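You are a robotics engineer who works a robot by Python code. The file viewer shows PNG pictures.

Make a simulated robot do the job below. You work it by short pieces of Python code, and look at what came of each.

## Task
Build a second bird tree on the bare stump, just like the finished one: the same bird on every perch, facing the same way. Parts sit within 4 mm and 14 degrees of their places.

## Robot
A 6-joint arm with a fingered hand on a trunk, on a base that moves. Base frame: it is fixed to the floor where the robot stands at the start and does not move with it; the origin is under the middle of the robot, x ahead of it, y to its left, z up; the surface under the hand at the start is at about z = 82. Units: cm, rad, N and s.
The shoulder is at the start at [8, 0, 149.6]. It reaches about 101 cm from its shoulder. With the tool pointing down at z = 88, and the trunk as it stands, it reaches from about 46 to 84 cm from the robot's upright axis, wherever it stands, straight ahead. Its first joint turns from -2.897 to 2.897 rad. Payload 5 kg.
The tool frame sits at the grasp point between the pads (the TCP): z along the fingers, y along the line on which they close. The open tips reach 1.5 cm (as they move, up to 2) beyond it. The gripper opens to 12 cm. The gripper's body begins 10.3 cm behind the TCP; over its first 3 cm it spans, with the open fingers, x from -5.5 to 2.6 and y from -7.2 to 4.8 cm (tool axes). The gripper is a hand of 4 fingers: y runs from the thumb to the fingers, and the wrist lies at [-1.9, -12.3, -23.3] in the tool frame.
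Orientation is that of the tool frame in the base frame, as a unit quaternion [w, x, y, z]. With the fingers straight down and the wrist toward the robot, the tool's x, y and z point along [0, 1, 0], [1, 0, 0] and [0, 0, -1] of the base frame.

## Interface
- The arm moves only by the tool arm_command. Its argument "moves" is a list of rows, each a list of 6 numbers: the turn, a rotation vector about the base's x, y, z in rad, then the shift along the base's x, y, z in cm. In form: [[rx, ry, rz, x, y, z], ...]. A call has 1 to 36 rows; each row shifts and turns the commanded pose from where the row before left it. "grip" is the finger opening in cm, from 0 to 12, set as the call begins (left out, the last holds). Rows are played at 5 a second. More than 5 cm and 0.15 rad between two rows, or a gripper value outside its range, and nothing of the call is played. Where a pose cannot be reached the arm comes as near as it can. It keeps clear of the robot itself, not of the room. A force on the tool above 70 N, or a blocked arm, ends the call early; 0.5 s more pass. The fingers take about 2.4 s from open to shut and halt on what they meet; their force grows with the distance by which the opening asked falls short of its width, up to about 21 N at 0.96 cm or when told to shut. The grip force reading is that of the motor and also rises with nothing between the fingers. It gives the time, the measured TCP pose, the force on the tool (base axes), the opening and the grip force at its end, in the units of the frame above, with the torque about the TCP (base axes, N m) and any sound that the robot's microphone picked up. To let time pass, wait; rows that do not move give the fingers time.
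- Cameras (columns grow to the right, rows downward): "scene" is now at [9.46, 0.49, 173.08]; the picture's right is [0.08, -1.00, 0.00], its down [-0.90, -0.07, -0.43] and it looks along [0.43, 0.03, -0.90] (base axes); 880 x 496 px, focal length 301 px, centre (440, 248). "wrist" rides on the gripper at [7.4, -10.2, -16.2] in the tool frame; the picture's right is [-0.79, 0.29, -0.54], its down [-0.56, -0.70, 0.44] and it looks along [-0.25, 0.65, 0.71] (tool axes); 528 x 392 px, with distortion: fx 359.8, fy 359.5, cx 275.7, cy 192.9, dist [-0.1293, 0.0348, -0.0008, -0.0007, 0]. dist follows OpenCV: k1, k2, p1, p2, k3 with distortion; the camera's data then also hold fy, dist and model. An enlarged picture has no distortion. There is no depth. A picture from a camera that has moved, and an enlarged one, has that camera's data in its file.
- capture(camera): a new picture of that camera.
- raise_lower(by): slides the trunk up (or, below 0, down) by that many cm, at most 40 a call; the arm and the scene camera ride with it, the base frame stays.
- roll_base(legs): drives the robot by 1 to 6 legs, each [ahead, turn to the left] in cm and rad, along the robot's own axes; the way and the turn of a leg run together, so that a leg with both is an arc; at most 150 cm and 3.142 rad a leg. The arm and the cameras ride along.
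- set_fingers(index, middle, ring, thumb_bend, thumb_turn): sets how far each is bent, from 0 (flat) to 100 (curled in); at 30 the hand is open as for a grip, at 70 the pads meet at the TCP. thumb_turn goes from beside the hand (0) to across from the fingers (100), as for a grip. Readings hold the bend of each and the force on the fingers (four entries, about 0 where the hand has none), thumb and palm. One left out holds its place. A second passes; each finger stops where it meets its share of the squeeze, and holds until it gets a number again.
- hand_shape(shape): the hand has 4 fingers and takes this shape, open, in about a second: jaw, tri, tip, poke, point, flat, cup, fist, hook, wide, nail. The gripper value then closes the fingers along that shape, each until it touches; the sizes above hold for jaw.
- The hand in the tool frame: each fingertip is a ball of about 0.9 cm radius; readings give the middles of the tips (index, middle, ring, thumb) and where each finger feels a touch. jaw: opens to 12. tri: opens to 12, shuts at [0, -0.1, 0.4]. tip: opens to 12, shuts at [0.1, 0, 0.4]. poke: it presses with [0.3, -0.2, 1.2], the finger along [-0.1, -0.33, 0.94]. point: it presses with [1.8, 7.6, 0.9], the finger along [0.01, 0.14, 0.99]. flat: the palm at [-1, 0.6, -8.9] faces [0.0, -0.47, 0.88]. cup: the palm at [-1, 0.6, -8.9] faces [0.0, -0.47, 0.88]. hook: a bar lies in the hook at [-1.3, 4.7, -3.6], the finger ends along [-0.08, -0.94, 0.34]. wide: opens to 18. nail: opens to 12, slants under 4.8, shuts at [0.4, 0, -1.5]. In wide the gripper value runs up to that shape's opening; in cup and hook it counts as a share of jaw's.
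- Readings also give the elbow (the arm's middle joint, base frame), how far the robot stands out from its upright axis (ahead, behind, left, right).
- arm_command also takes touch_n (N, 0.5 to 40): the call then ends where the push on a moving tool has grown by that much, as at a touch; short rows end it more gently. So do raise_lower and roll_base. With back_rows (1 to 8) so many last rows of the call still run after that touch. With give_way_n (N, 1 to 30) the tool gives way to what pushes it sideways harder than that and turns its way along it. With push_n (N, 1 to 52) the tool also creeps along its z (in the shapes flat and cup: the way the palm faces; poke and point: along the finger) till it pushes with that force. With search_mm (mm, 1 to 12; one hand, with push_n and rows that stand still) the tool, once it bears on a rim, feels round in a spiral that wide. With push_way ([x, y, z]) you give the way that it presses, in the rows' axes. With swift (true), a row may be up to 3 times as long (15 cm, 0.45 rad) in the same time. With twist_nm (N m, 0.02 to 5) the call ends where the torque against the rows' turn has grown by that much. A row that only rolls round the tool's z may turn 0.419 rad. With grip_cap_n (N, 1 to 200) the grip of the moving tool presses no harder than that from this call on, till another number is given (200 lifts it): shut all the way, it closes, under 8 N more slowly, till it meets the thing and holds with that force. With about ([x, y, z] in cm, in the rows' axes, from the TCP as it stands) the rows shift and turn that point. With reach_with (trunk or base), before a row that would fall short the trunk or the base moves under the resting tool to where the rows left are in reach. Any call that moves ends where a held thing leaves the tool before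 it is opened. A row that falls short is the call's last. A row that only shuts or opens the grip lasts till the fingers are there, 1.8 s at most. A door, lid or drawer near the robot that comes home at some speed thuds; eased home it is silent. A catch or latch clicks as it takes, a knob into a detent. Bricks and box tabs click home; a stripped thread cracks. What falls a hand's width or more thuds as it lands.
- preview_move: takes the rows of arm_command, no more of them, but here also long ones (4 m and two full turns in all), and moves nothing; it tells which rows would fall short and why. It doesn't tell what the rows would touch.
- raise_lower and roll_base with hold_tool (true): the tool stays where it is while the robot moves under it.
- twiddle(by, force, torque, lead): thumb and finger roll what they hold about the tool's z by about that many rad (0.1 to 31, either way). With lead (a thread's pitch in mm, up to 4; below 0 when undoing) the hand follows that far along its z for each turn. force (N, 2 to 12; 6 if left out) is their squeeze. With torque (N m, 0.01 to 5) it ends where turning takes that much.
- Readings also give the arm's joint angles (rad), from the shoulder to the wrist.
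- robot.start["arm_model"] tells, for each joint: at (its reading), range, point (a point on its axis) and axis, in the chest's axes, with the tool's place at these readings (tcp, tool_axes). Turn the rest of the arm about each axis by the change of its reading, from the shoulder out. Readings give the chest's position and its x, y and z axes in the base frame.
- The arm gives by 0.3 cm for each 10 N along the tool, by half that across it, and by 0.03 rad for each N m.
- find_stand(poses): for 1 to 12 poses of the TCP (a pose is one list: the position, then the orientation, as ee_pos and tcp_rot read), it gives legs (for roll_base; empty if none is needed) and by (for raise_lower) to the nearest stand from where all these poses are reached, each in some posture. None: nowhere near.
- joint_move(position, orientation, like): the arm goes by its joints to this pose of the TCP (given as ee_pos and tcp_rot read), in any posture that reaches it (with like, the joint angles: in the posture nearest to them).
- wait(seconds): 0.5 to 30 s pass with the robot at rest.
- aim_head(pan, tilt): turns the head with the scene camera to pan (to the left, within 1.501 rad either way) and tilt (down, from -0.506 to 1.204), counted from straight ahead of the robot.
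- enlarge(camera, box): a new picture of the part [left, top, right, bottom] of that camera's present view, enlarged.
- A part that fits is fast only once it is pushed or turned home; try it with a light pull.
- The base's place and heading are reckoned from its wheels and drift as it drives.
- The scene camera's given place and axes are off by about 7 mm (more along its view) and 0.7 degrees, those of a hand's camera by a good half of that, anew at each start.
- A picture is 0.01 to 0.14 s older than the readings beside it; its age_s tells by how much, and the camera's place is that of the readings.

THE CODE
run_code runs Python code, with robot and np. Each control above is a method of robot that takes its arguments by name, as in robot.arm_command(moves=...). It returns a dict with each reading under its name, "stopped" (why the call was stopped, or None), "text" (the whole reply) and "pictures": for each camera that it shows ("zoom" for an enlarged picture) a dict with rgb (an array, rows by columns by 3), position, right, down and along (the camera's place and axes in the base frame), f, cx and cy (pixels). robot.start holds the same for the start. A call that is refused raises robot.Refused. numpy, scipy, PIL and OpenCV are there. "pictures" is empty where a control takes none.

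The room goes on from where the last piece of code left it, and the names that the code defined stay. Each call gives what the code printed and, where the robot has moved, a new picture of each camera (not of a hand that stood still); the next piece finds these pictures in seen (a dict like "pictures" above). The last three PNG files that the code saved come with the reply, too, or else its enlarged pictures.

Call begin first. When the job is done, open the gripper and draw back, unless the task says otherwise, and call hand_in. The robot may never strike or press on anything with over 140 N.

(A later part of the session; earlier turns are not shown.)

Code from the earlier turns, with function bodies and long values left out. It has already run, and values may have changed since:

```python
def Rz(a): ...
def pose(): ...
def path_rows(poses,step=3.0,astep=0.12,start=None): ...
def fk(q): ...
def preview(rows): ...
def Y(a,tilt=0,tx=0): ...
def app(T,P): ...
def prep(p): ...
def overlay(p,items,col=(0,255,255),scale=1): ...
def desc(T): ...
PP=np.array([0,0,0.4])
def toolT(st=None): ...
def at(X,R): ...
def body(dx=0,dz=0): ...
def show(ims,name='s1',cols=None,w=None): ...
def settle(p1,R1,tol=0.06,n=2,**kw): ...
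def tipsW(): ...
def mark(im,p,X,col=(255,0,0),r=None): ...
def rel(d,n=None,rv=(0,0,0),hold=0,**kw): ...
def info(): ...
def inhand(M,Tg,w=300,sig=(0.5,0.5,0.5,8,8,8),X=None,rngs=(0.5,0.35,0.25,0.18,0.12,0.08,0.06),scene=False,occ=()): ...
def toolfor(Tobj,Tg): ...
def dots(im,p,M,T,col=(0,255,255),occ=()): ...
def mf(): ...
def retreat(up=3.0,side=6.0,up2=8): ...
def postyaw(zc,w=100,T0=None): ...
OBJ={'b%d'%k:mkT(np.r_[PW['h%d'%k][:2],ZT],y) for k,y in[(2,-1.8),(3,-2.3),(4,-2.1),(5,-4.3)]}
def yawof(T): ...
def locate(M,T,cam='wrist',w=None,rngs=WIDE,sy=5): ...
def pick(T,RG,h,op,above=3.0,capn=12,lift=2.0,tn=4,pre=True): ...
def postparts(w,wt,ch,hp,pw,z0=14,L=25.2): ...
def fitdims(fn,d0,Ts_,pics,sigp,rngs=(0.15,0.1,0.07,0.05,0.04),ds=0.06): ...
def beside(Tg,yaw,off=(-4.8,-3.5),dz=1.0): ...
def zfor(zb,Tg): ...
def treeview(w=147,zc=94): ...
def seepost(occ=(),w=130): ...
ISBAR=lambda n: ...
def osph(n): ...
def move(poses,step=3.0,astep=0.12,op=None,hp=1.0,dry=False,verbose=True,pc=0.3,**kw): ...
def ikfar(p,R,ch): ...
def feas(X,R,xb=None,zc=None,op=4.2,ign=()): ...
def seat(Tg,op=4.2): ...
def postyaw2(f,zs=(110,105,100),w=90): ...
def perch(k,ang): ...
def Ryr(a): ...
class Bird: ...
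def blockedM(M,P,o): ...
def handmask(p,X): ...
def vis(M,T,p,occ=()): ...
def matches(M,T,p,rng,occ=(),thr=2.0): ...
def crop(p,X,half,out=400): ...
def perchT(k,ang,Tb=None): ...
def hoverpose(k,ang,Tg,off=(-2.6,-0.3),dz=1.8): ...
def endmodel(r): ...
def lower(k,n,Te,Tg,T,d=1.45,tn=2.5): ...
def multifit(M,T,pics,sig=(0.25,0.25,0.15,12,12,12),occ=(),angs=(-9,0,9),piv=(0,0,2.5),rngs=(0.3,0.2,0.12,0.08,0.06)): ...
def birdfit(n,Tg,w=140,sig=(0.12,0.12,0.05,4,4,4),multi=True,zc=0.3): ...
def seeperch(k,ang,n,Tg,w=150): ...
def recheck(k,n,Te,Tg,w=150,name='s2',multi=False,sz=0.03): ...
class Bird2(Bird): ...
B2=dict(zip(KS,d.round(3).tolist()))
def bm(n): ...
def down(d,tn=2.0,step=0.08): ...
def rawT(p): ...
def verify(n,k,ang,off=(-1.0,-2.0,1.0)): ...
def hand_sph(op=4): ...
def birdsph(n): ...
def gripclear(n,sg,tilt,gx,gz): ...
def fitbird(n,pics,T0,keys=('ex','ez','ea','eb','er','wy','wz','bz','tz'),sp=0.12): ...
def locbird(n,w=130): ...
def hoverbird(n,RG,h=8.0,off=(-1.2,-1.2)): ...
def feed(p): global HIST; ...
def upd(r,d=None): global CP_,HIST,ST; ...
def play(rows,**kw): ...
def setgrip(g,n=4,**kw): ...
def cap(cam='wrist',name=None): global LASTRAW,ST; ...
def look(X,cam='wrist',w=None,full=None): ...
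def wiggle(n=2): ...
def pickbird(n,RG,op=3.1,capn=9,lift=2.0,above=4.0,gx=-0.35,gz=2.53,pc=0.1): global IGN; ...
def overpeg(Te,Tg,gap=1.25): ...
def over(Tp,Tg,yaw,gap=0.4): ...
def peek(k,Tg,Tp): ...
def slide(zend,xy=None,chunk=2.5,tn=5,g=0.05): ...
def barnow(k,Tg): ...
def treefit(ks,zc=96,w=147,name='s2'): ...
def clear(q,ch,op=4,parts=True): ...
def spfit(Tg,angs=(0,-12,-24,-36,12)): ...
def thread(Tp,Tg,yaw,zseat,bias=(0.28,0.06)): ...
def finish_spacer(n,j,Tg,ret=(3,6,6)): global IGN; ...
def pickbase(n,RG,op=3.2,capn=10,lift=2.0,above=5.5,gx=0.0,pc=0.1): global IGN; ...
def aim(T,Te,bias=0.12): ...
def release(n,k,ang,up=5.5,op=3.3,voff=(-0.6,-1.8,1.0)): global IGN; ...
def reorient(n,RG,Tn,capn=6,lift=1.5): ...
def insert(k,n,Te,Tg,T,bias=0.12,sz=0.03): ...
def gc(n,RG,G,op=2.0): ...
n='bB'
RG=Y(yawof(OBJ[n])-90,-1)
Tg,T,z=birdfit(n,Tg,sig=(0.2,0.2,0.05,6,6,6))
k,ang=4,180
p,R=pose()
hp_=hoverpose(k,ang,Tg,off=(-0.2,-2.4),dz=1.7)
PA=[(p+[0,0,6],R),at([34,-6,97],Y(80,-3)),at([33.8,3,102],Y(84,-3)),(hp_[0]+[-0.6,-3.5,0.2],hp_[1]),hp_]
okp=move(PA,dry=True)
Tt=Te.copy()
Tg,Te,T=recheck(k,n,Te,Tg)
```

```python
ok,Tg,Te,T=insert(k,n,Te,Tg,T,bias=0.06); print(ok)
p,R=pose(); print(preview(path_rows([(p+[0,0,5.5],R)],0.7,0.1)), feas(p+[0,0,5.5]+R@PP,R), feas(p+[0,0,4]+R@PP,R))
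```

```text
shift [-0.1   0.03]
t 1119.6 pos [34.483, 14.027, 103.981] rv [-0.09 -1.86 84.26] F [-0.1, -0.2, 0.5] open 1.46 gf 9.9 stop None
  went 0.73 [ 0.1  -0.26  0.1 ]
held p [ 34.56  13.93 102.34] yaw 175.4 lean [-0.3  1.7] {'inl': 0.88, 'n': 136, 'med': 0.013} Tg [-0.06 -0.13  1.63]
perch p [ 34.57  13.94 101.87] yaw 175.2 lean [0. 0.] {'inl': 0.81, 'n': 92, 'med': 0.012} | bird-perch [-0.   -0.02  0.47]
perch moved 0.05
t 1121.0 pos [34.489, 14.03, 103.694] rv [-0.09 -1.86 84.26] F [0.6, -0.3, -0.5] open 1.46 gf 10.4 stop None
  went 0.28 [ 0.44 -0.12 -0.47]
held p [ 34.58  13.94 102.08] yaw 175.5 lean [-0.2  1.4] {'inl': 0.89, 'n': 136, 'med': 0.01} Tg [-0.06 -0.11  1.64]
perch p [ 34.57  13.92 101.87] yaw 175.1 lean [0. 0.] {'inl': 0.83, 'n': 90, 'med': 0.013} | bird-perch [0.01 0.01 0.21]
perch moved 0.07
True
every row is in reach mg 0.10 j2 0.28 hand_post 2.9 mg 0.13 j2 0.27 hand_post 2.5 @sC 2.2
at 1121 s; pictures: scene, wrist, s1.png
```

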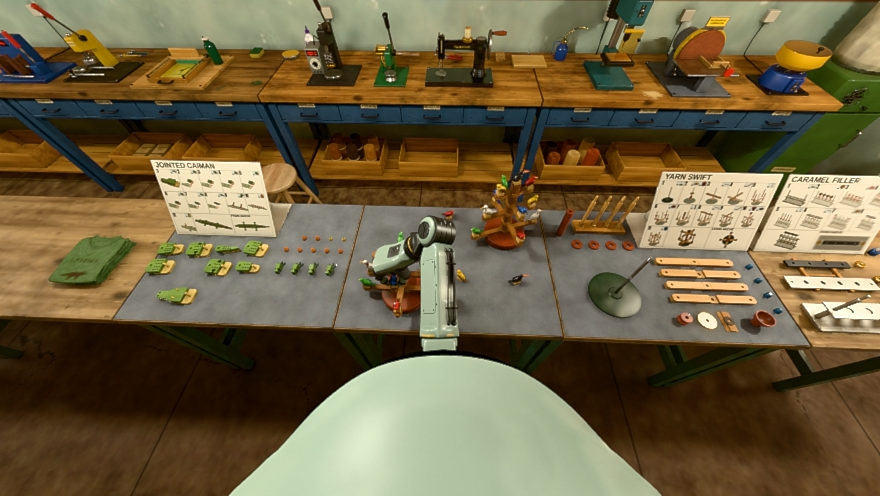

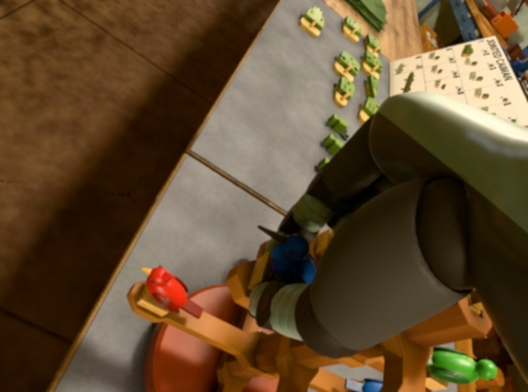

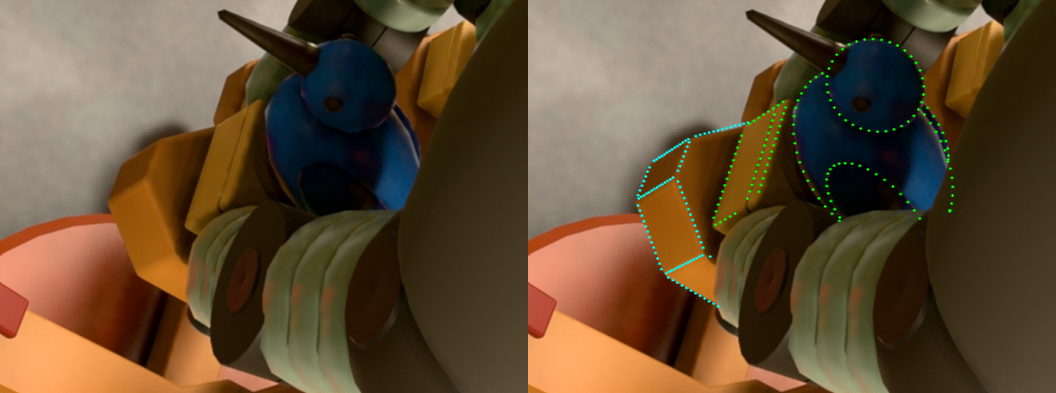

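```python
rel([0,-0.07,0],1); r=down(0.1,tn=1.8); release(n,k,ang,up=5.6,voff=(-0.6,-1.8,0.2))
```

```text
t 1122.7 pos [34.454, 13.924, 103.67] rv [-0.09 -1.86 84.26] F [0.0, -0.4, 0.8] open 1.41 gf 10.4 stop None
  went 0.08 [ 0.15 -0.14 -0.01]
perch p [ 34.59  13.98 101.88] yaw 176.6 lean [-0.  0.] {'inl': 0.75, 'n': 148, 'med': 0.014}
bird  p [ 34.57  13.97 101.88] yaw 174.8 lean [-0.1  0.2] {'inl': 0.9, 'n': 232, 'med': 0.009} | bird-perch [-0.02 -0.01 -0.  ]
at 1128 s; pictures: scene, wrist, s2.png
```

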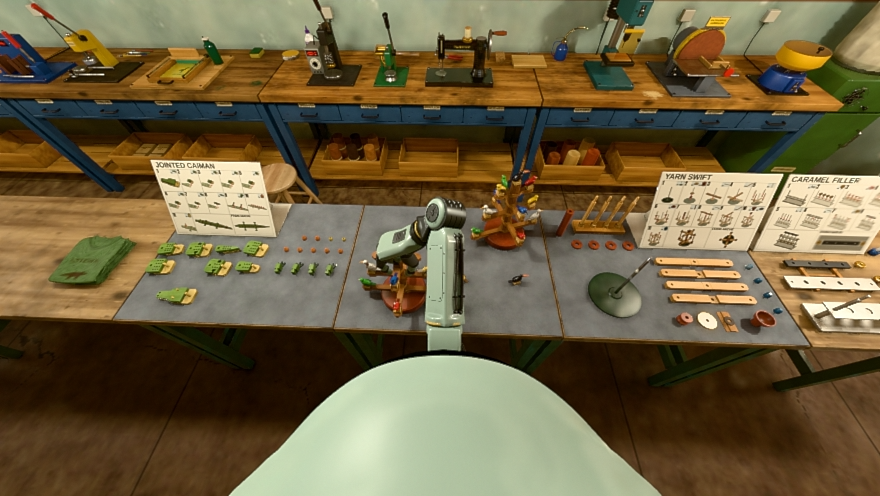

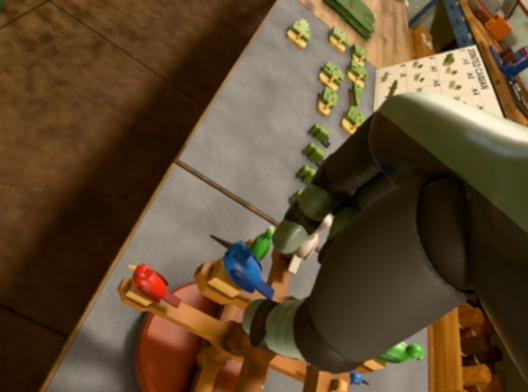

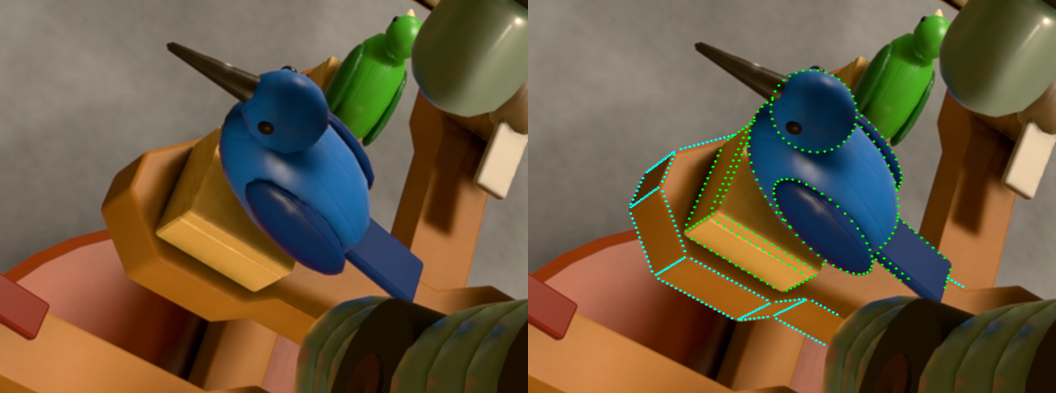

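```python
n='rB'; RG=Y(yawof(OBJ[n])+90,-4); p,R=pose()
PA=[at([34.5,6,110],Y(72,-4)),at([37,-3,110],Y(45,-4)),at([48,-6,110],Y(10,-4)),at([54,-6,110],RG)]
move(PA,step=2.5); body(dx=15.8); body(dz=-8.6)
a=hoverbird(n,RG,8.5); move([(a[0]+[0,-1,4],a[1]),a],step=2.5); setgrip(3.1,3); wiggle(2); locbird(n)
print(feas(app(OBJ[n],np.array([-.1,0,2.5])),RG,op=3.1,ign=(n,)))
```

```text
t 1132.1 pos [54.29, -5.83, 110.33] rv [ -4.23   0.16 -13.41] F [-0.7, 0.7, 0.4] open 3.48 gf 0.1 stop None
t 1133.7 pos [69.67, -6.02, 110.45] rv [ -4.23   0.   -13.41] F [-0.8, -0.8, -0.5] open 3.48 gf 0.1 stop None
  base [-3.55, 0.01, 0.004] [-3.87, -0.22, 155.86]
t 1135.3 pos [69.96, -5.95, 101.81] rv [ -4.14   0.08 -13.41] F [0.5, 0.2, -1.0] open 3.48 gf 0.1 stop None
  base [-3.55, 0.01, 0.004] [-3.61, -0.19, 147.19]
t 1137.1 pos [77.42, -4.12, 90.93] rv [ -4.31   0.73 -13.41] F [-0.6, 0.6, 0.1] open 3.48 gf 0.0 stop None
{'ex': 1.08, 'ez': 4.09, 'ea': 0.71, 'eb': 0.62, 'er': 0.66, 'wy': 0.86, 'wz': 2.54, 'bz': 2.52, 'tz': 1.47}
rB p [78.85 -3.06 81.96] yaw -103.2 lean [-0.  0.] {'inl': 0.9, 'n': 205, 'med': 0.012}
mg 0.58 j2 0.73
at 1140 s; pictures: scene, wrist, s1.png
```

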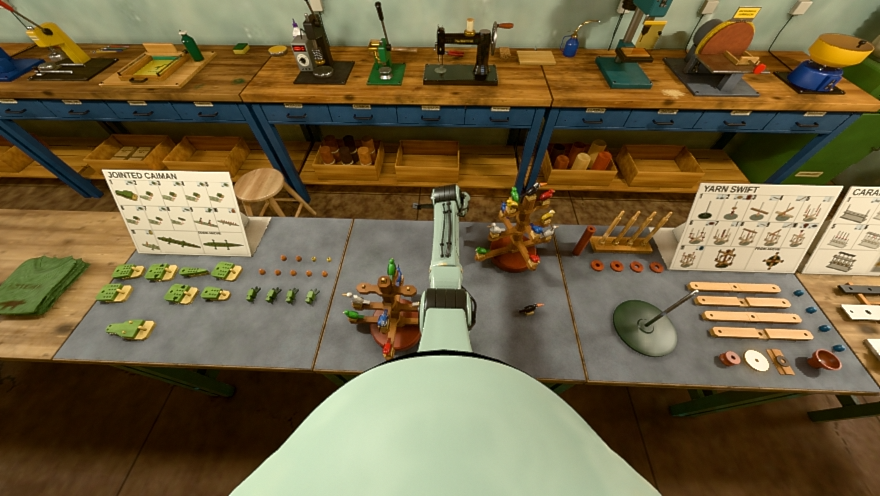

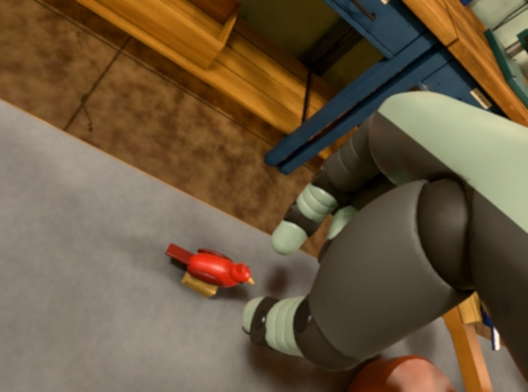

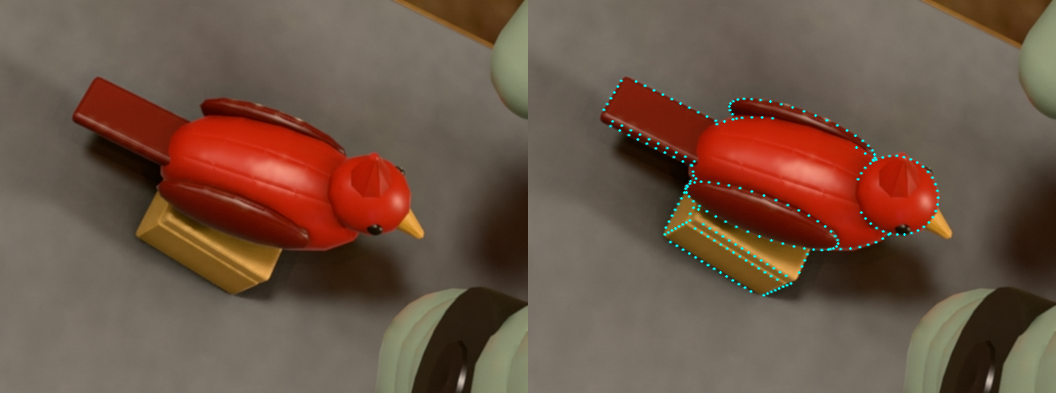

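```python
RG=Y(yawof(OBJ[n])+90,-9); print(feas(app(OBJ[n],np.array([-.1,0,2.5])),RG,op=3.1,ign=(n,)),feas(app(OBJ[n],np.array([-.1,0,6.5])),RG,op=3.1,ign=(n,)))
Tg=pickbird(n,RG,gx=-0.1,gz=2.5,capn=6); cap()
Tg,T,z=birdfit(n,Tg,sig=(0.2,0.2,0.05,6,6,6)); show([z['rgb'],overlay(z,[(bm(n),T)])],'s1')
```

```text
mg 0.51 j2 0.77  mg 0.75 j2 0.71 
t 1144.7 pos [78.896, -2.882, 84.789] rv [ -8.98   1.03 -13.05] F [0.2, -0.2, 0.5] open 3.18 gf 0.0 stop None
   err [ 0.01  0.02 -0.07]
t 1147.3 pos [78.905, -2.876, 84.768] rv [ -8.97   0.99 -13.07] F [-0.4, -0.4, -0.7] open 1.35 gf 5.6 stop None
  tips [[0.19, 1.59, 0.51], [-0.04, -1.85, 0.32]] ff [5.7, 0.0, 0.0, 0.0, 5.4, 0.1] {'touch': [[-0.02, 0.87, 0.37], None, None, [-0.24, -1.02, 0.19]]}
t 1148.6 pos [78.912, -2.894, 86.772] rv [ -8.94   1.3  -12.92] F [-0.6, -0.1, 0.1] open 1.35 gf 5.9 stop None
  tips [[0.19, 1.59, 0.51], [-0.04, -1.85, 0.32]] ff [5.7, 0.1, 0.1, 0.0, 5.4, 0.1] {'touch': [[-0.02, 0.89, 0.39], None, None, [-0.19, -0.98, 0.16]]}
held p [78.68 -3.04 83.95] yaw -102.3 lean [2.6 0.2] {'inl': 0.85, 'n': 135, 'med': 0.008} Tg [ 0.24 -0.19  2.81]
at 1149 s; pictures: scene, wrist, s1.png
```

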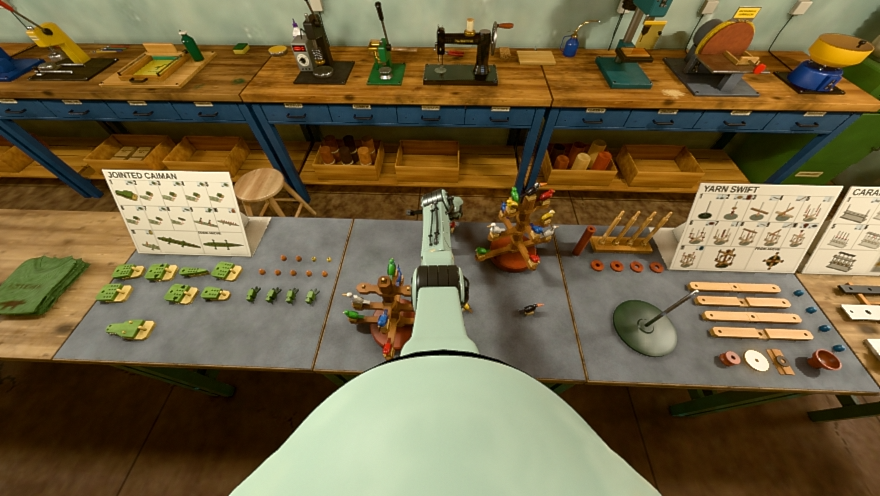

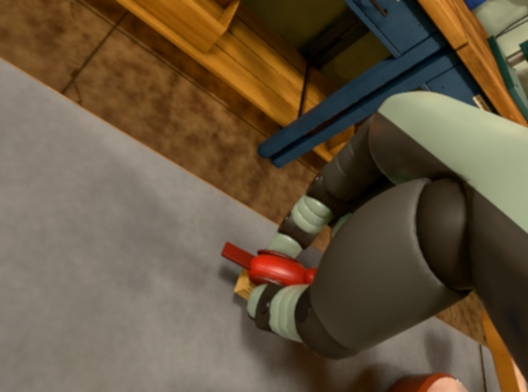

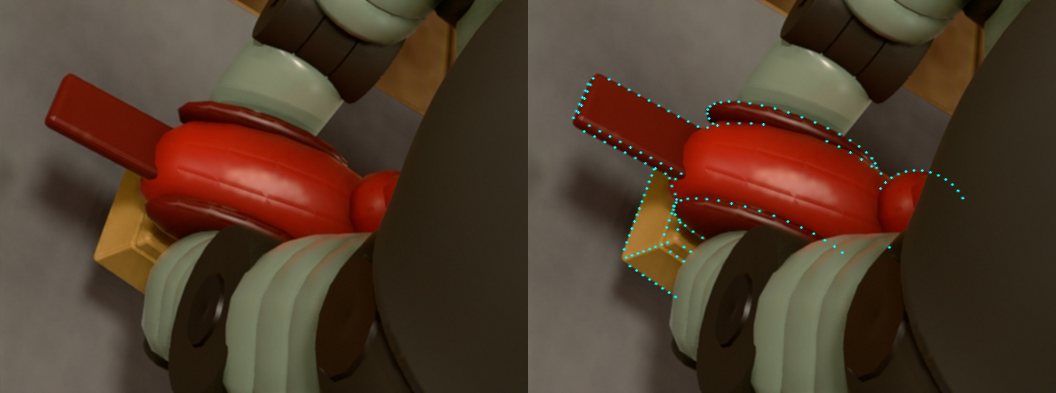

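```python
p,R=pose(); move([(p+[-2,-1,7],R),(p+[-14,-3,13],R)],step=3); body(dz=8.6); body(dx=-15.8); cap()
Tg,T,z=birdfit(n,Tg,sig=(0.2,0.2,0.05,6,6,6)); show([z['rgb'],overlay(z,[(bm(n),T)])],'s1')
k,ang=5,-90
hp_=hoverpose(k,ang,Tg,off=(-3,-1),dz=1.9); p,R=pose(); zz=hp_[0][2]+1.0
PA=[(np.r_[p[:2]+[-3,2],zz],R),(np.r_[hp_[0][:2],zz],hp_[1]),hp_]; move(PA,dry=True)
```

```text
t 1150.6 pos [64.87, -6.08, 99.71] rv [ -9.02   1.06 -12.92] F [-0.8, -0.1, -0.2] open 1.35 gf 5.7 stop None
t 1152.2 pos [64.97, -6.16, 108.21] rv [ -9.02   1.38 -12.92] F [-0.2, -0.3, -0.3] open 1.35 gf 6.6 stop None
  base [-3.55, 0.01, 0.004] [-3.53, -0.17, 155.84]
t 1154.2 pos [48.43, -5.91, 108.56] rv [ -9.02   1.22 -12.76] F [0.3, 0.3, 0.1] open 1.34 gf 6.3 stop None
  base [-19.64, -0.22, 0.007] [-20.1, -0.22, 155.85]
held p [ 48.25  -6.13 105.72] yaw -101.8 lean [2.4 0.1] {'inl': 0.79, 'n': 125, 'med': 0.01} Tg [ 0.23 -0.19  2.79]
PLAN True {} 0.0 [-0.19  0.18  0.    2.05 -0.28 -1.59  0.12] every row is in reach
at 1154 s; pictures: scene, wrist, s1.png
```

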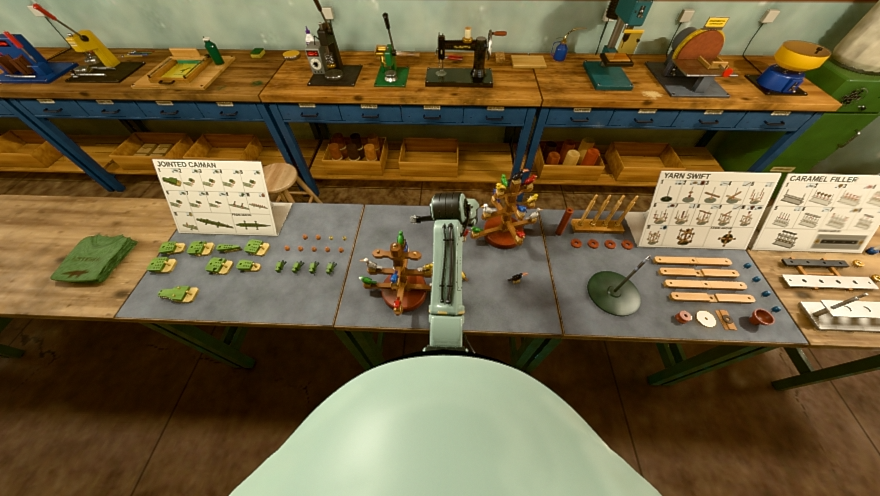

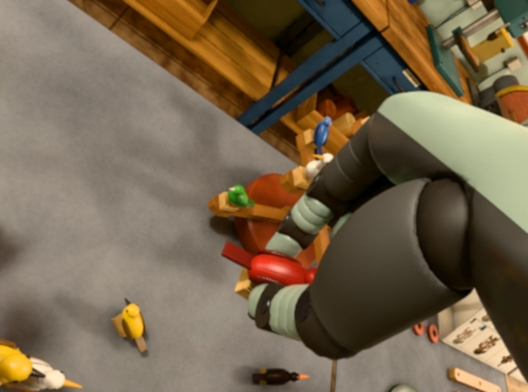

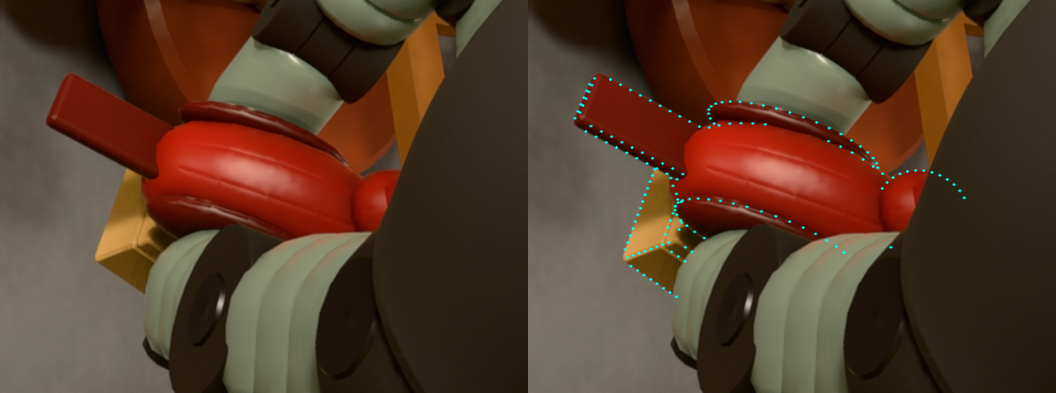

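```python
move(PA,step=2.5); wiggle(2); Tg,Te=seeperch(k,ang,n,Tg)
```

```text
t 1156.4 pos [40.81, 5.55, 111.39] rv [-8.76 -1.62 -3.73] F [-0.2, -0.1, 0.4] open 1.34 gf 5.7 stop None
held p [ 40.47   5.36 108.59] yaw -92.9 lean [ 2.6 -0.5] {'inl': 0.81, 'n': 126, 'med': 0.014} Tg [ 0.22 -0.3   2.78]
perch p [ 41.62   8.34 106.87] yaw -93.4 lean [0. 0.] {'inl': 0.64, 'n': 163, 'med': 0.017} vs p [ 41.61   8.21 106.88] yaw -92.7 lean [ 0. -0.]
   free p [ 41.89   8.12 106.38] yaw -94.9 lean [-1.6  2.4] {'inl': 0.78, 'n': 200, 'med': 0.011}
at 1159 s; pictures: scene, wrist, s1.png
```

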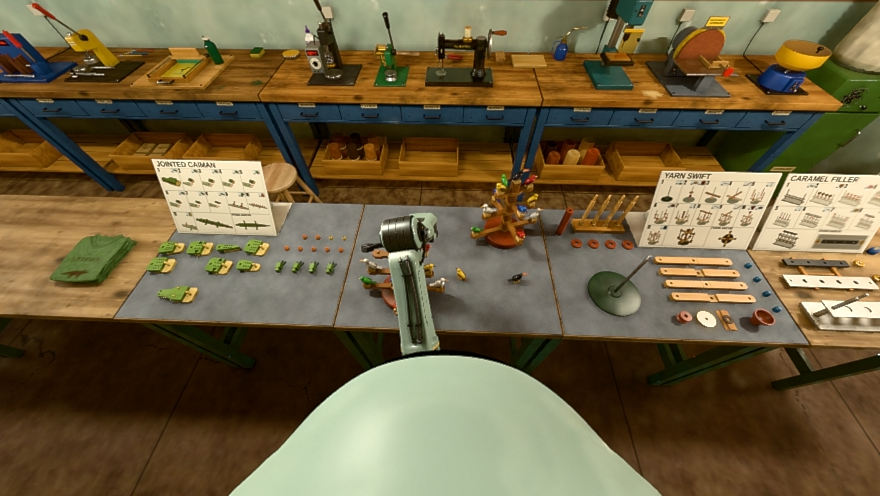

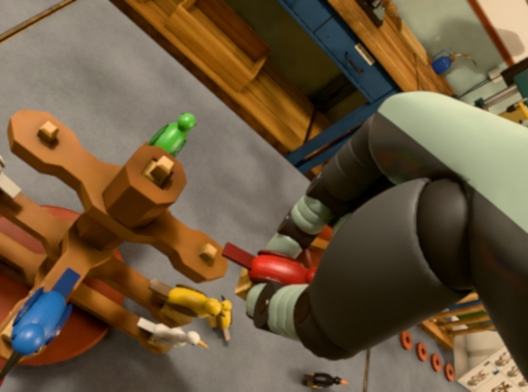

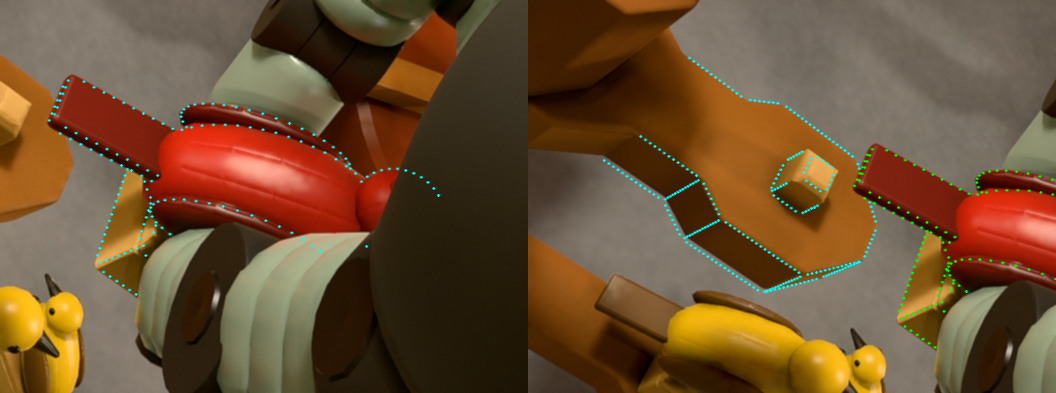

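```python
tp=overpeg(Te,Tg,gap=1.3); wiggle(1); Tg,Te,T=recheck(k,n,Te,Tg)
```

```text
held p [ 41.5    8.29 108.25] yaw -93.2 lean [0.6 0.3] {'inl': 0.84, 'n': 127, 'med': 0.009} Tg [ 0.18 -0.34  2.77]
perch p [ 41.58   8.35 106.86] yaw -92.3 lean [0. 0.] {'inl': 0.43, 'n': 70, 'med': 0.031} | bird-perch [-0.08 -0.07  1.39]
at 1162 s; pictures: scene, wrist, s2.png
```

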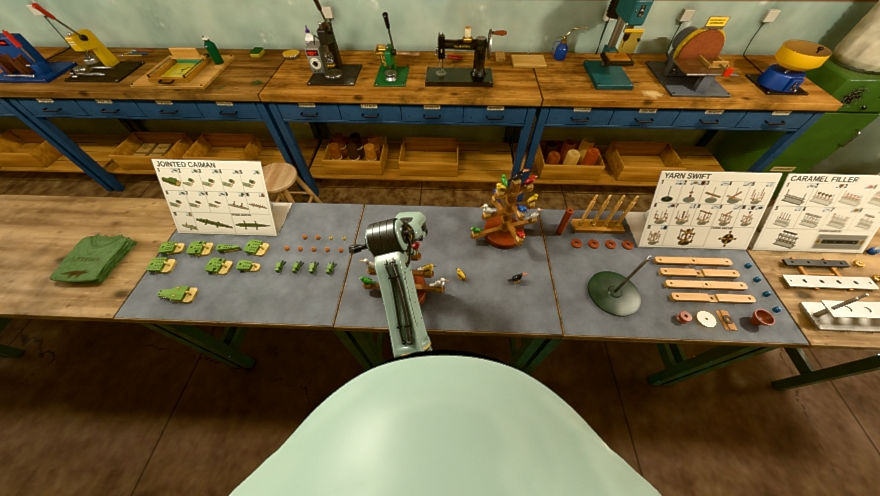

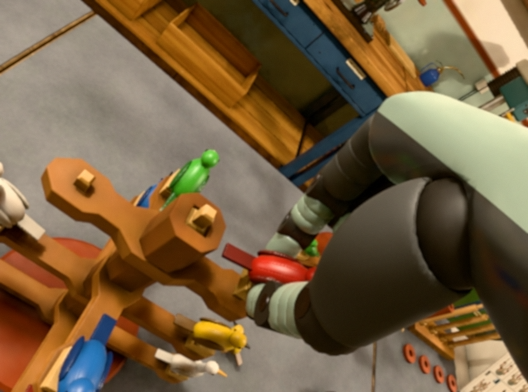

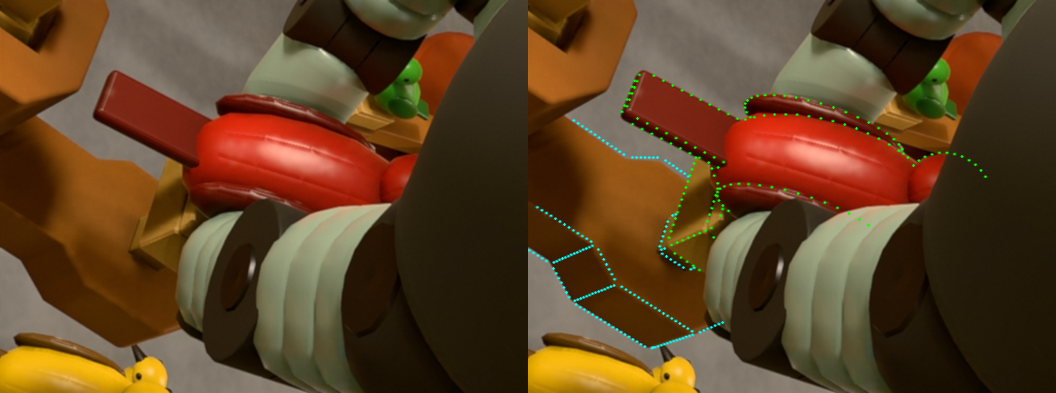

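```python
ok,Tg,Te,T=insert(k,n,Te,Tg,T,bias=0.05); print(ok)
```

```text
shift [0.05 0.1 ]
t 1165.0 pos [41.681, 8.582, 110.099] rv [-8.84 -4.63 -4.38] F [0.8, -0.3, 0.4] open 1.19 gf 6.6 stop None
  went 0.94 [-0.26 -0.08 -0.04]
held p [ 41.56   8.29 107.33] yaw -92.3 lean [1.  1.2] {'inl': 0.83, 'n': 132, 'med': 0.008} Tg [ 0.12 -0.34  2.76]
perch p [ 41.59   8.26 106.86] yaw -92.6 lean [0. 0.] {'inl': 0.57, 'n': 73, 'med': 0.013} | bird-perch [-0.03  0.03  0.46]
perch moved 0.1
t 1166.4 pos [41.7, 8.554, 109.773] rv [-8.84 -4.63 -4.38] F [0.1, 0.0, -0.3] open 1.19 gf 6.1 stop None
  went 0.32 [-0.54  0.09 -0.23]
held p [ 41.57   8.29 107.01] yaw -92.3 lean [1.3 1.1] {'inl': 0.84, 'n': 133, 'med': 0.01} Tg [ 0.13 -0.35  2.75]
perch p [ 41.58   8.31 106.86] yaw -93.0 lean [-0.  0.] {'inl': 0.58, 'n': 68, 'med': 0.014} | bird-perch [-0.01 -0.02  0.15]
perch moved 0.04
True
at 1166 s; pictures: scene, wrist, s1.png
```

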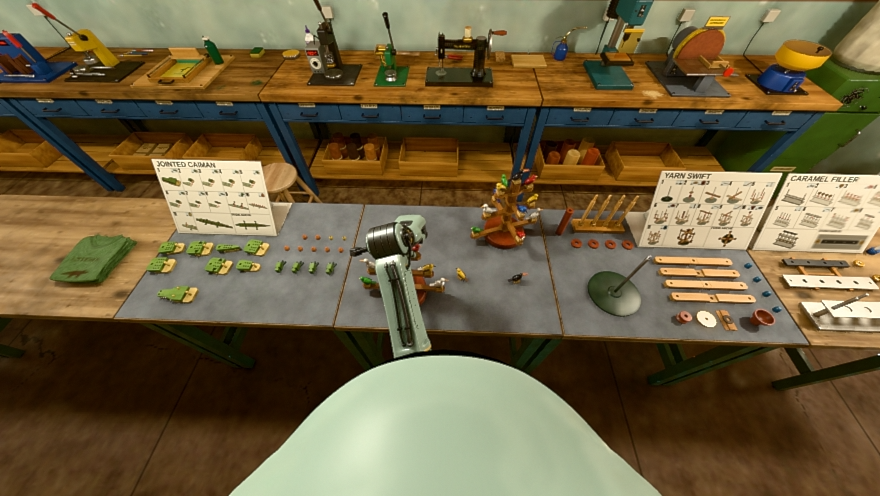

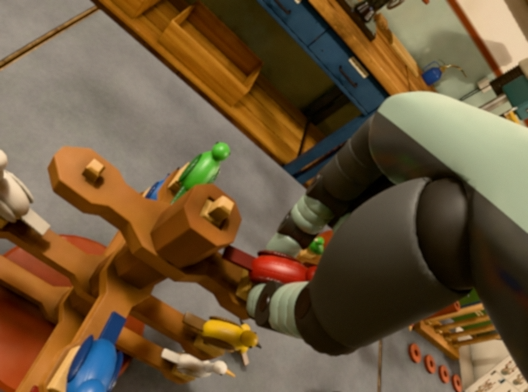

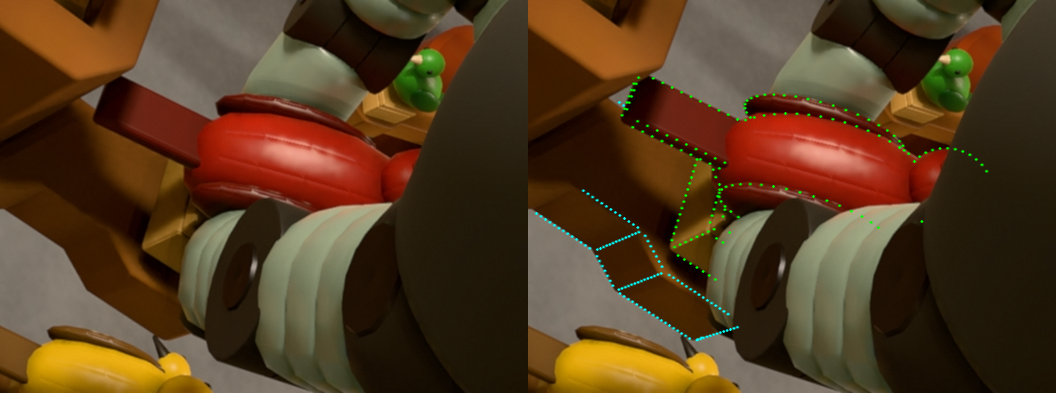

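```python
r=down(0.08,tn=1.8); release(n,k,ang,up=5.5,voff=(-2.0,-1.0,0.5))
```

```text
t 1167.3 pos [41.732, 8.553, 109.685] rv [-8.84 -4.63 -4.38] F [-0.4, -0.6, -0.1] open 1.19 gf 5.7 stop None
  went 0.09 [ 0.19 -0.89 -0.14]
perch p [ 41.63   8.13 106.88] yaw -93.2 lean [-0. -0.] {'inl': 0.52, 'n': 87, 'med': 0.019}
bird  p [ 41.59   8.24 106.88] yaw -93.5 lean [-0.4  0.2] {'inl': 0.84, 'n': 201, 'med': 0.007} | bird-perch [-0.04  0.1  -0.  ]
at 1173 s; pictures: scene, wrist, s2.png
```

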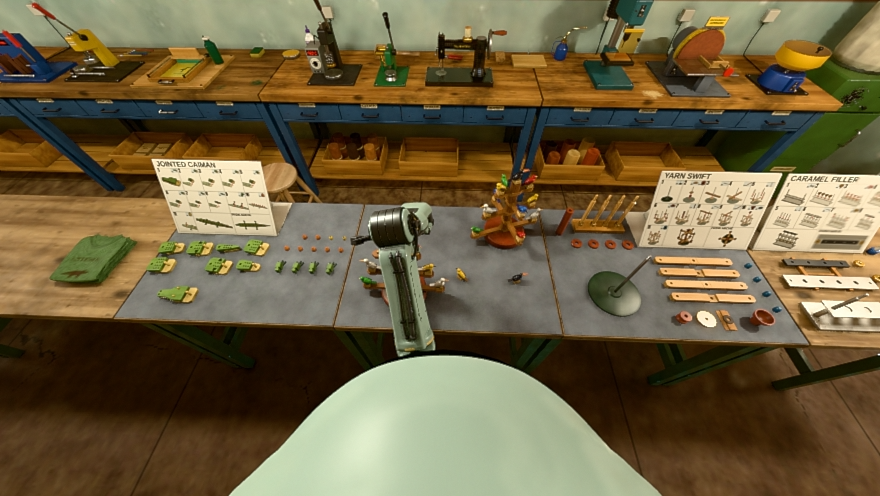

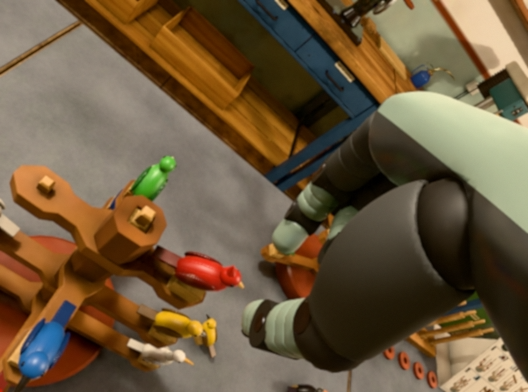

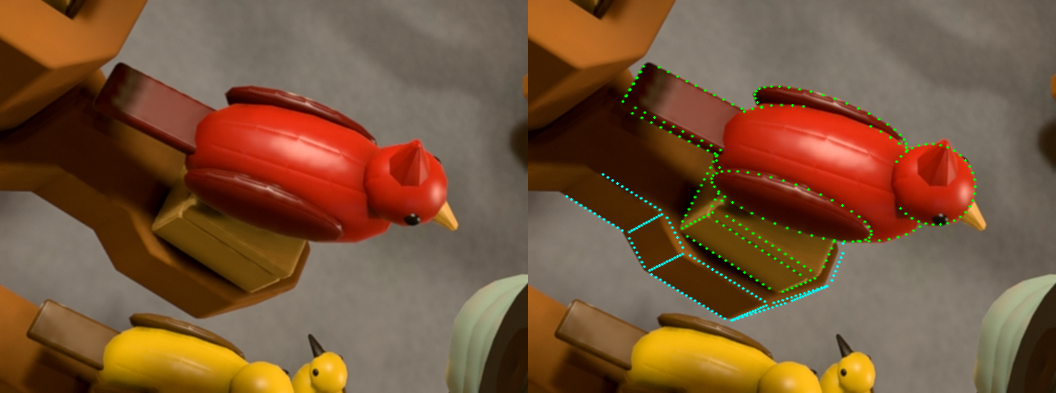

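```python
n='yA'; RG=Y(yawof(OBJ[n])-90,-3); print(feas(OBJ[n][:3,3]+[0,0,1.05],RG,op=3.2,ign=(n,)),gc(n,RG,app(OBJ[n],np.array([0,0,1.05]))))
a=hoverbird(n,RG,8.5); print(feas(a[0],RG,op=3.2))
PA=[at([45,-8,114],Y(-20,-3)),(a[0]+[0,-2,8],a[1]),a]
if move(PA,dry=True):
    move(PA,step=2.5); wiggle(1); locbird(n)
```

```text
mg 0.85 j2 0.40 @b3 2.8 @b5 0.1 @yB -0.2 @wB 2.9 @rB 0.8 curl 0.57
mg 0.82 j2 0.29 @b5 0.1 @wB 2.9 @rB 0.1
PLAN False {'hand_post': 4.5, '@rB': 0.0, '@b5': -0.1, '@wB': 2.8} 0.0 [-0.02  0.29  0.    1.28 -0.52 -1.18  0.89] every row is in reach
at 1173 s; pictures: scene, wrist
```

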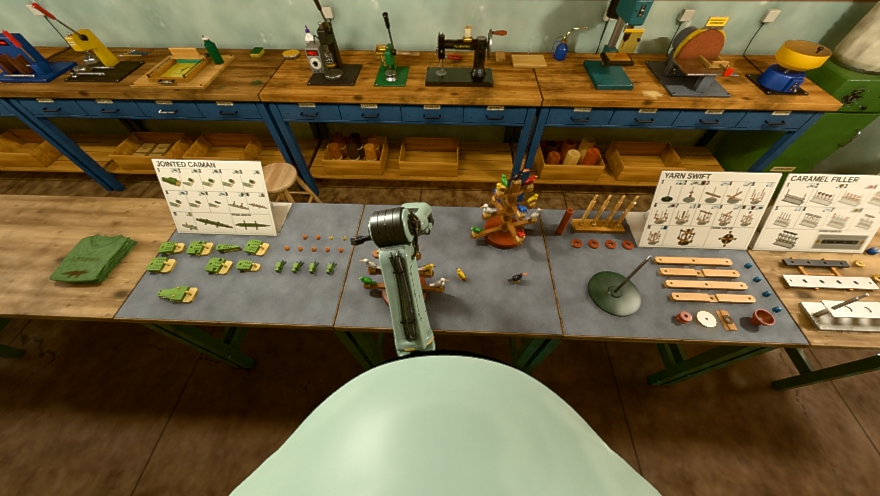

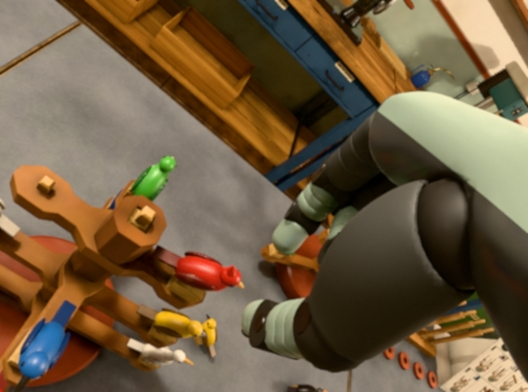

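```python
for t in (5,10,15,20,25):
    RG=Y(yawof(OBJ[n])-90,t); print(t,feas(OBJ[n][:3,3]+[0,0,1.05],RG,op=3.2,ign=(n,)),gc(n,RG,app(OBJ[n],np.array([0,0,1.05]))),'| hov',feas(hoverbird(n,RG,8.5)[0],RG,op=3.2),'| above',feas(OBJ[n][:3,3]+[0,0,6],RG,op=3.2,ign=(n,)))
for t in (-10,0): print('body',t,feas(OBJ[n][:3,3]+[0,0,2.5],Y(yawof(OBJ[n])+90,t),op=3.2,ign=(n,)))
for hd in (45,70,87): print(hd,[feas([37,-15,83],Y(hd-90,t),op=3.2,ign=(n,)) for t in (18,-3)])
```

```text
5 mg 0.96 j2 0.33 @b3 1.9 @yB 0.1 @wB 2.6 curl 0.74 | hov mg 0.91 j2 0.23 @b5 0.5 @wB 2.9 @rB -0.1 | above mg 1.01 j2 0.29 @b5 0.7 @yB 2.8 @rB 1.3
10 mg 1.00 j2 0.29 @b3 1.7 @b5 2.8 @yB -0.8 @wB 2.5 curl 0.84 | hov mg 0.98 j2 0.19 @b5 1.3 @wB 2.9 @rB -0.1 | above mg 1.08 j2 0.25 @b5 0.8 @yB 2.4 @rB 1.5
15 mg 1.03 j2 0.26 @b3 1.9 @b5 3.0 @yB -1.5 @wB 2.5 curl 0.81 | hov mg 1.05 j2 0.16 @b5 2.4 @wB 2.9 @rB 0.9 | above mg 1.15 j2 0.22 @b5 1.4 @yB 2.4 @rB 2.1
20 mg 1.04 j2 0.23 @b3 2.4 @yB -1.3 @wB 2.7 curl 0.79 | hov mg 1.12 j2 0.13 @wB 2.9 @rB 2.2 | above mg 1.23 j2 0.19 @b5 2.4 @yB 2.7
25 mg 1.04 j2 0.21 @yB -0.3 @wB 3.0 curl 0.79 | hov mg 1.11 j2 0.11 @wB 2.9 | above mg 1.26 j2 0.17 
body -10 no
body 0 no
45 ['mg 1.14 j2 -0.01 ', 'mg 1.05 j2 0.08 ']
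70 ['mg 1.20 j2 0.07 ', 'mg 1.18 j2 0.04 ']
87 ['mg 1.03 j2 0.17 ', 'mg 1.20 j2 0.06 ']
at 1173 s; pictures: none, as the robot has not moved
```

```python
G=app(OBJ[n],np.array([-.1,0,2.5]))
for t in (20,25,30,35,40):
    RG=Y(yawof(OBJ[n])-90,t); print(t,gc(n,RG,G),[feas(G+[0,0,h],RG,op=3.1,ign=(n,)) for h in (0,3,6)])
for xb,zc in ((-12,150),(-12,156),(-6,150),(-6,156)):
    print(xb,zc,[feas(G,Y(yawof(OBJ[n])+90,t),xb,zc,op=3.1,ign=(n,)) for t in (-15,0)])
RG=Y(yawof(OBJ[n])-90,0); p_,R_=at(G,RG); H=hand_sph(3.1); H=np.c_[H[:,:3]@R_.T+p_,H[:,3]]; O=osph('yB')
D=np.linalg.norm(H[:,None,:3]-O[None,:,:3],axis=2)-H[:,None,3]-O[None,:,3]; print(np.round(D.min(1)[:11],1))
```

```text
20 curl 2.11 ['mg 1.11 j2 0.21 @yB -0.2 @wB 2.8', 'mg 1.24 j2 0.19 @b5 2.4 @yB 2.3', 'mg 1.15 j2 0.18 @rB 2.0']
25 curl 2.03 ['mg 1.11 j2 0.19 @yB 0.6 @wB 3.0', 'mg 1.24 j2 0.17 @yB 2.9', 'mg 1.18 j2 0.15 ']
30 curl 1.95 ['mg 1.10 j2 0.17 @yB 1.8', 'mg 1.23 j2 0.15 ', 'mg 1.19 j2 0.13 ']
35 curl 1.88 ['mg 1.08 j2 0.16 ', 'mg 1.21 j2 0.13 ', 'mg 1.20 j2 0.11 ']
40 curl 1.81 ['mg 1.04 j2 0.16 ', 'mg 1.18 j2 0.12 ', 'mg 1.23 j2 0.10 ']
-12 150 ['mg 0.20 j2 0.73 @wB 3.0', 'no']
-12 156 ['no', 'no']
-6 150 ['mg 0.06 j2 0.48 @wB 3.0', 'mg 0.06 j2 0.58 @wB 3.0']
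-6 156 ['mg 0.15 j2 0.57 @wB 3.0', 'no']
[ 3.1  1.6  1.   2.   4.   4.   5.8  7.7  9.6  1.5 15.2]
at 1173 s; pictures: none, as the robot has not moved
```

```python
RG=Y(yawof(OBJ[n])-90,35); a=hoverbird(n,RG,8.5,off=(-2.0,-1.0))
PA=[at([44,-6,114],Y(-15,10)),at([46,-11,104],Y(-40,30)),a]
if move(PA,dry=True):
    move(PA,step=2.5); setgrip(3.1,3); wiggle(2); locbird(n)
```

```text
PLAN True {} 0.0 [ 0.25  0.06  0.    1.42  0.15 -0.64  0.66] every row is in reach
t 1176.5 pos [46.27, -8.12, 90.86] rv [ 33.16 -13.41 -43.2 ] F [0.0, 0.9, -0.7] open 3.32 gf 0.1 stop None
{'ex': 1.1, 'ez': 4.07, 'ea': 0.72, 'eb': 0.62, 'er': 0.67, 'wy': 0.85, 'wz': 2.52, 'bz': 2.5, 'tz': 1.44}
yA p [48.45 -6.83 81.96] yaw 47.8 lean [0. 0.] {'inl': 0.89, 'n': 97, 'med': 0.007}
at 1179 s; pictures: scene, wrist, s1.png
```

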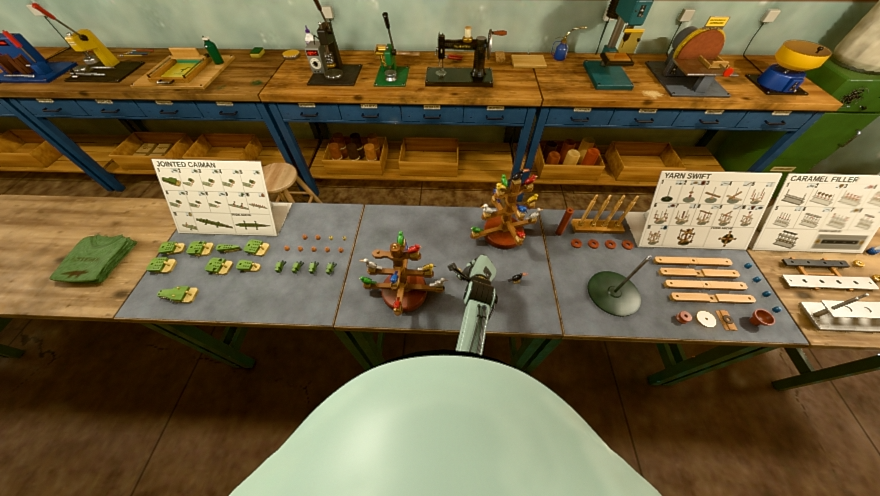

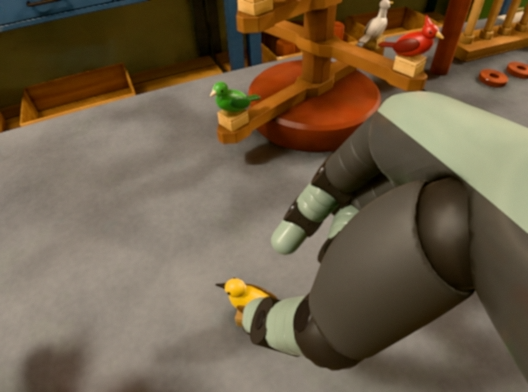

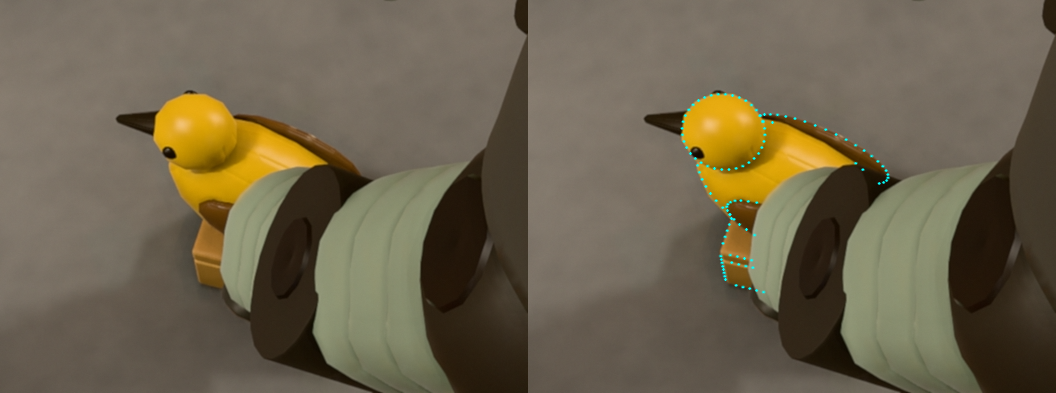

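```python
print(B2)
a=hoverbird(n,RG,8.0,off=(-5.0,-1.6)); move(a,step=1.5); wiggle(2); locbird(n)
```

```text
{'hx': 1.085, 'hy': 0.984, 'hz': 1.345, 'bx': -0.088, 'bz': 2.501, 'ba': 1.907, 'bb': 0.949, 'bc': 1.083, 'bp': 0.525, 'wx': -0.395, 'wy': 0.845, 'wz': 2.527, 'wa': 1.368, 'wb': 0.207, 'wc': 0.619, 'wp': 0.492, 'ex': 1.099, 'ez': 4.256, 'er': 0.664, 'tx': -3.382, 'tz': 1.441, 'tp': 0.252, 'tw': 0.421, 'gz': 1.016, 'ea': 0.712, 'eb': 0.62}
t 1180.3 pos [43.641, -9.397, 90.291] rv [ 33.08 -13.5  -43.2 ] F [-1.5, 0.3, -0.2] open 3.04 gf 0.0 stop None
{'ex': 1.12, 'ez': 4.07, 'ea': 0.72, 'eb': 0.61, 'er': 0.66, 'wy': 0.86, 'wz': 2.53, 'bz': 2.51, 'tz': 1.45}
yA p [48.47 -6.79 81.96] yaw 48.0 lean [0. 0.] {'inl': 0.91, 'n': 204, 'med': 0.01}
at 1182 s; pictures: scene, wrist, s1.png
```

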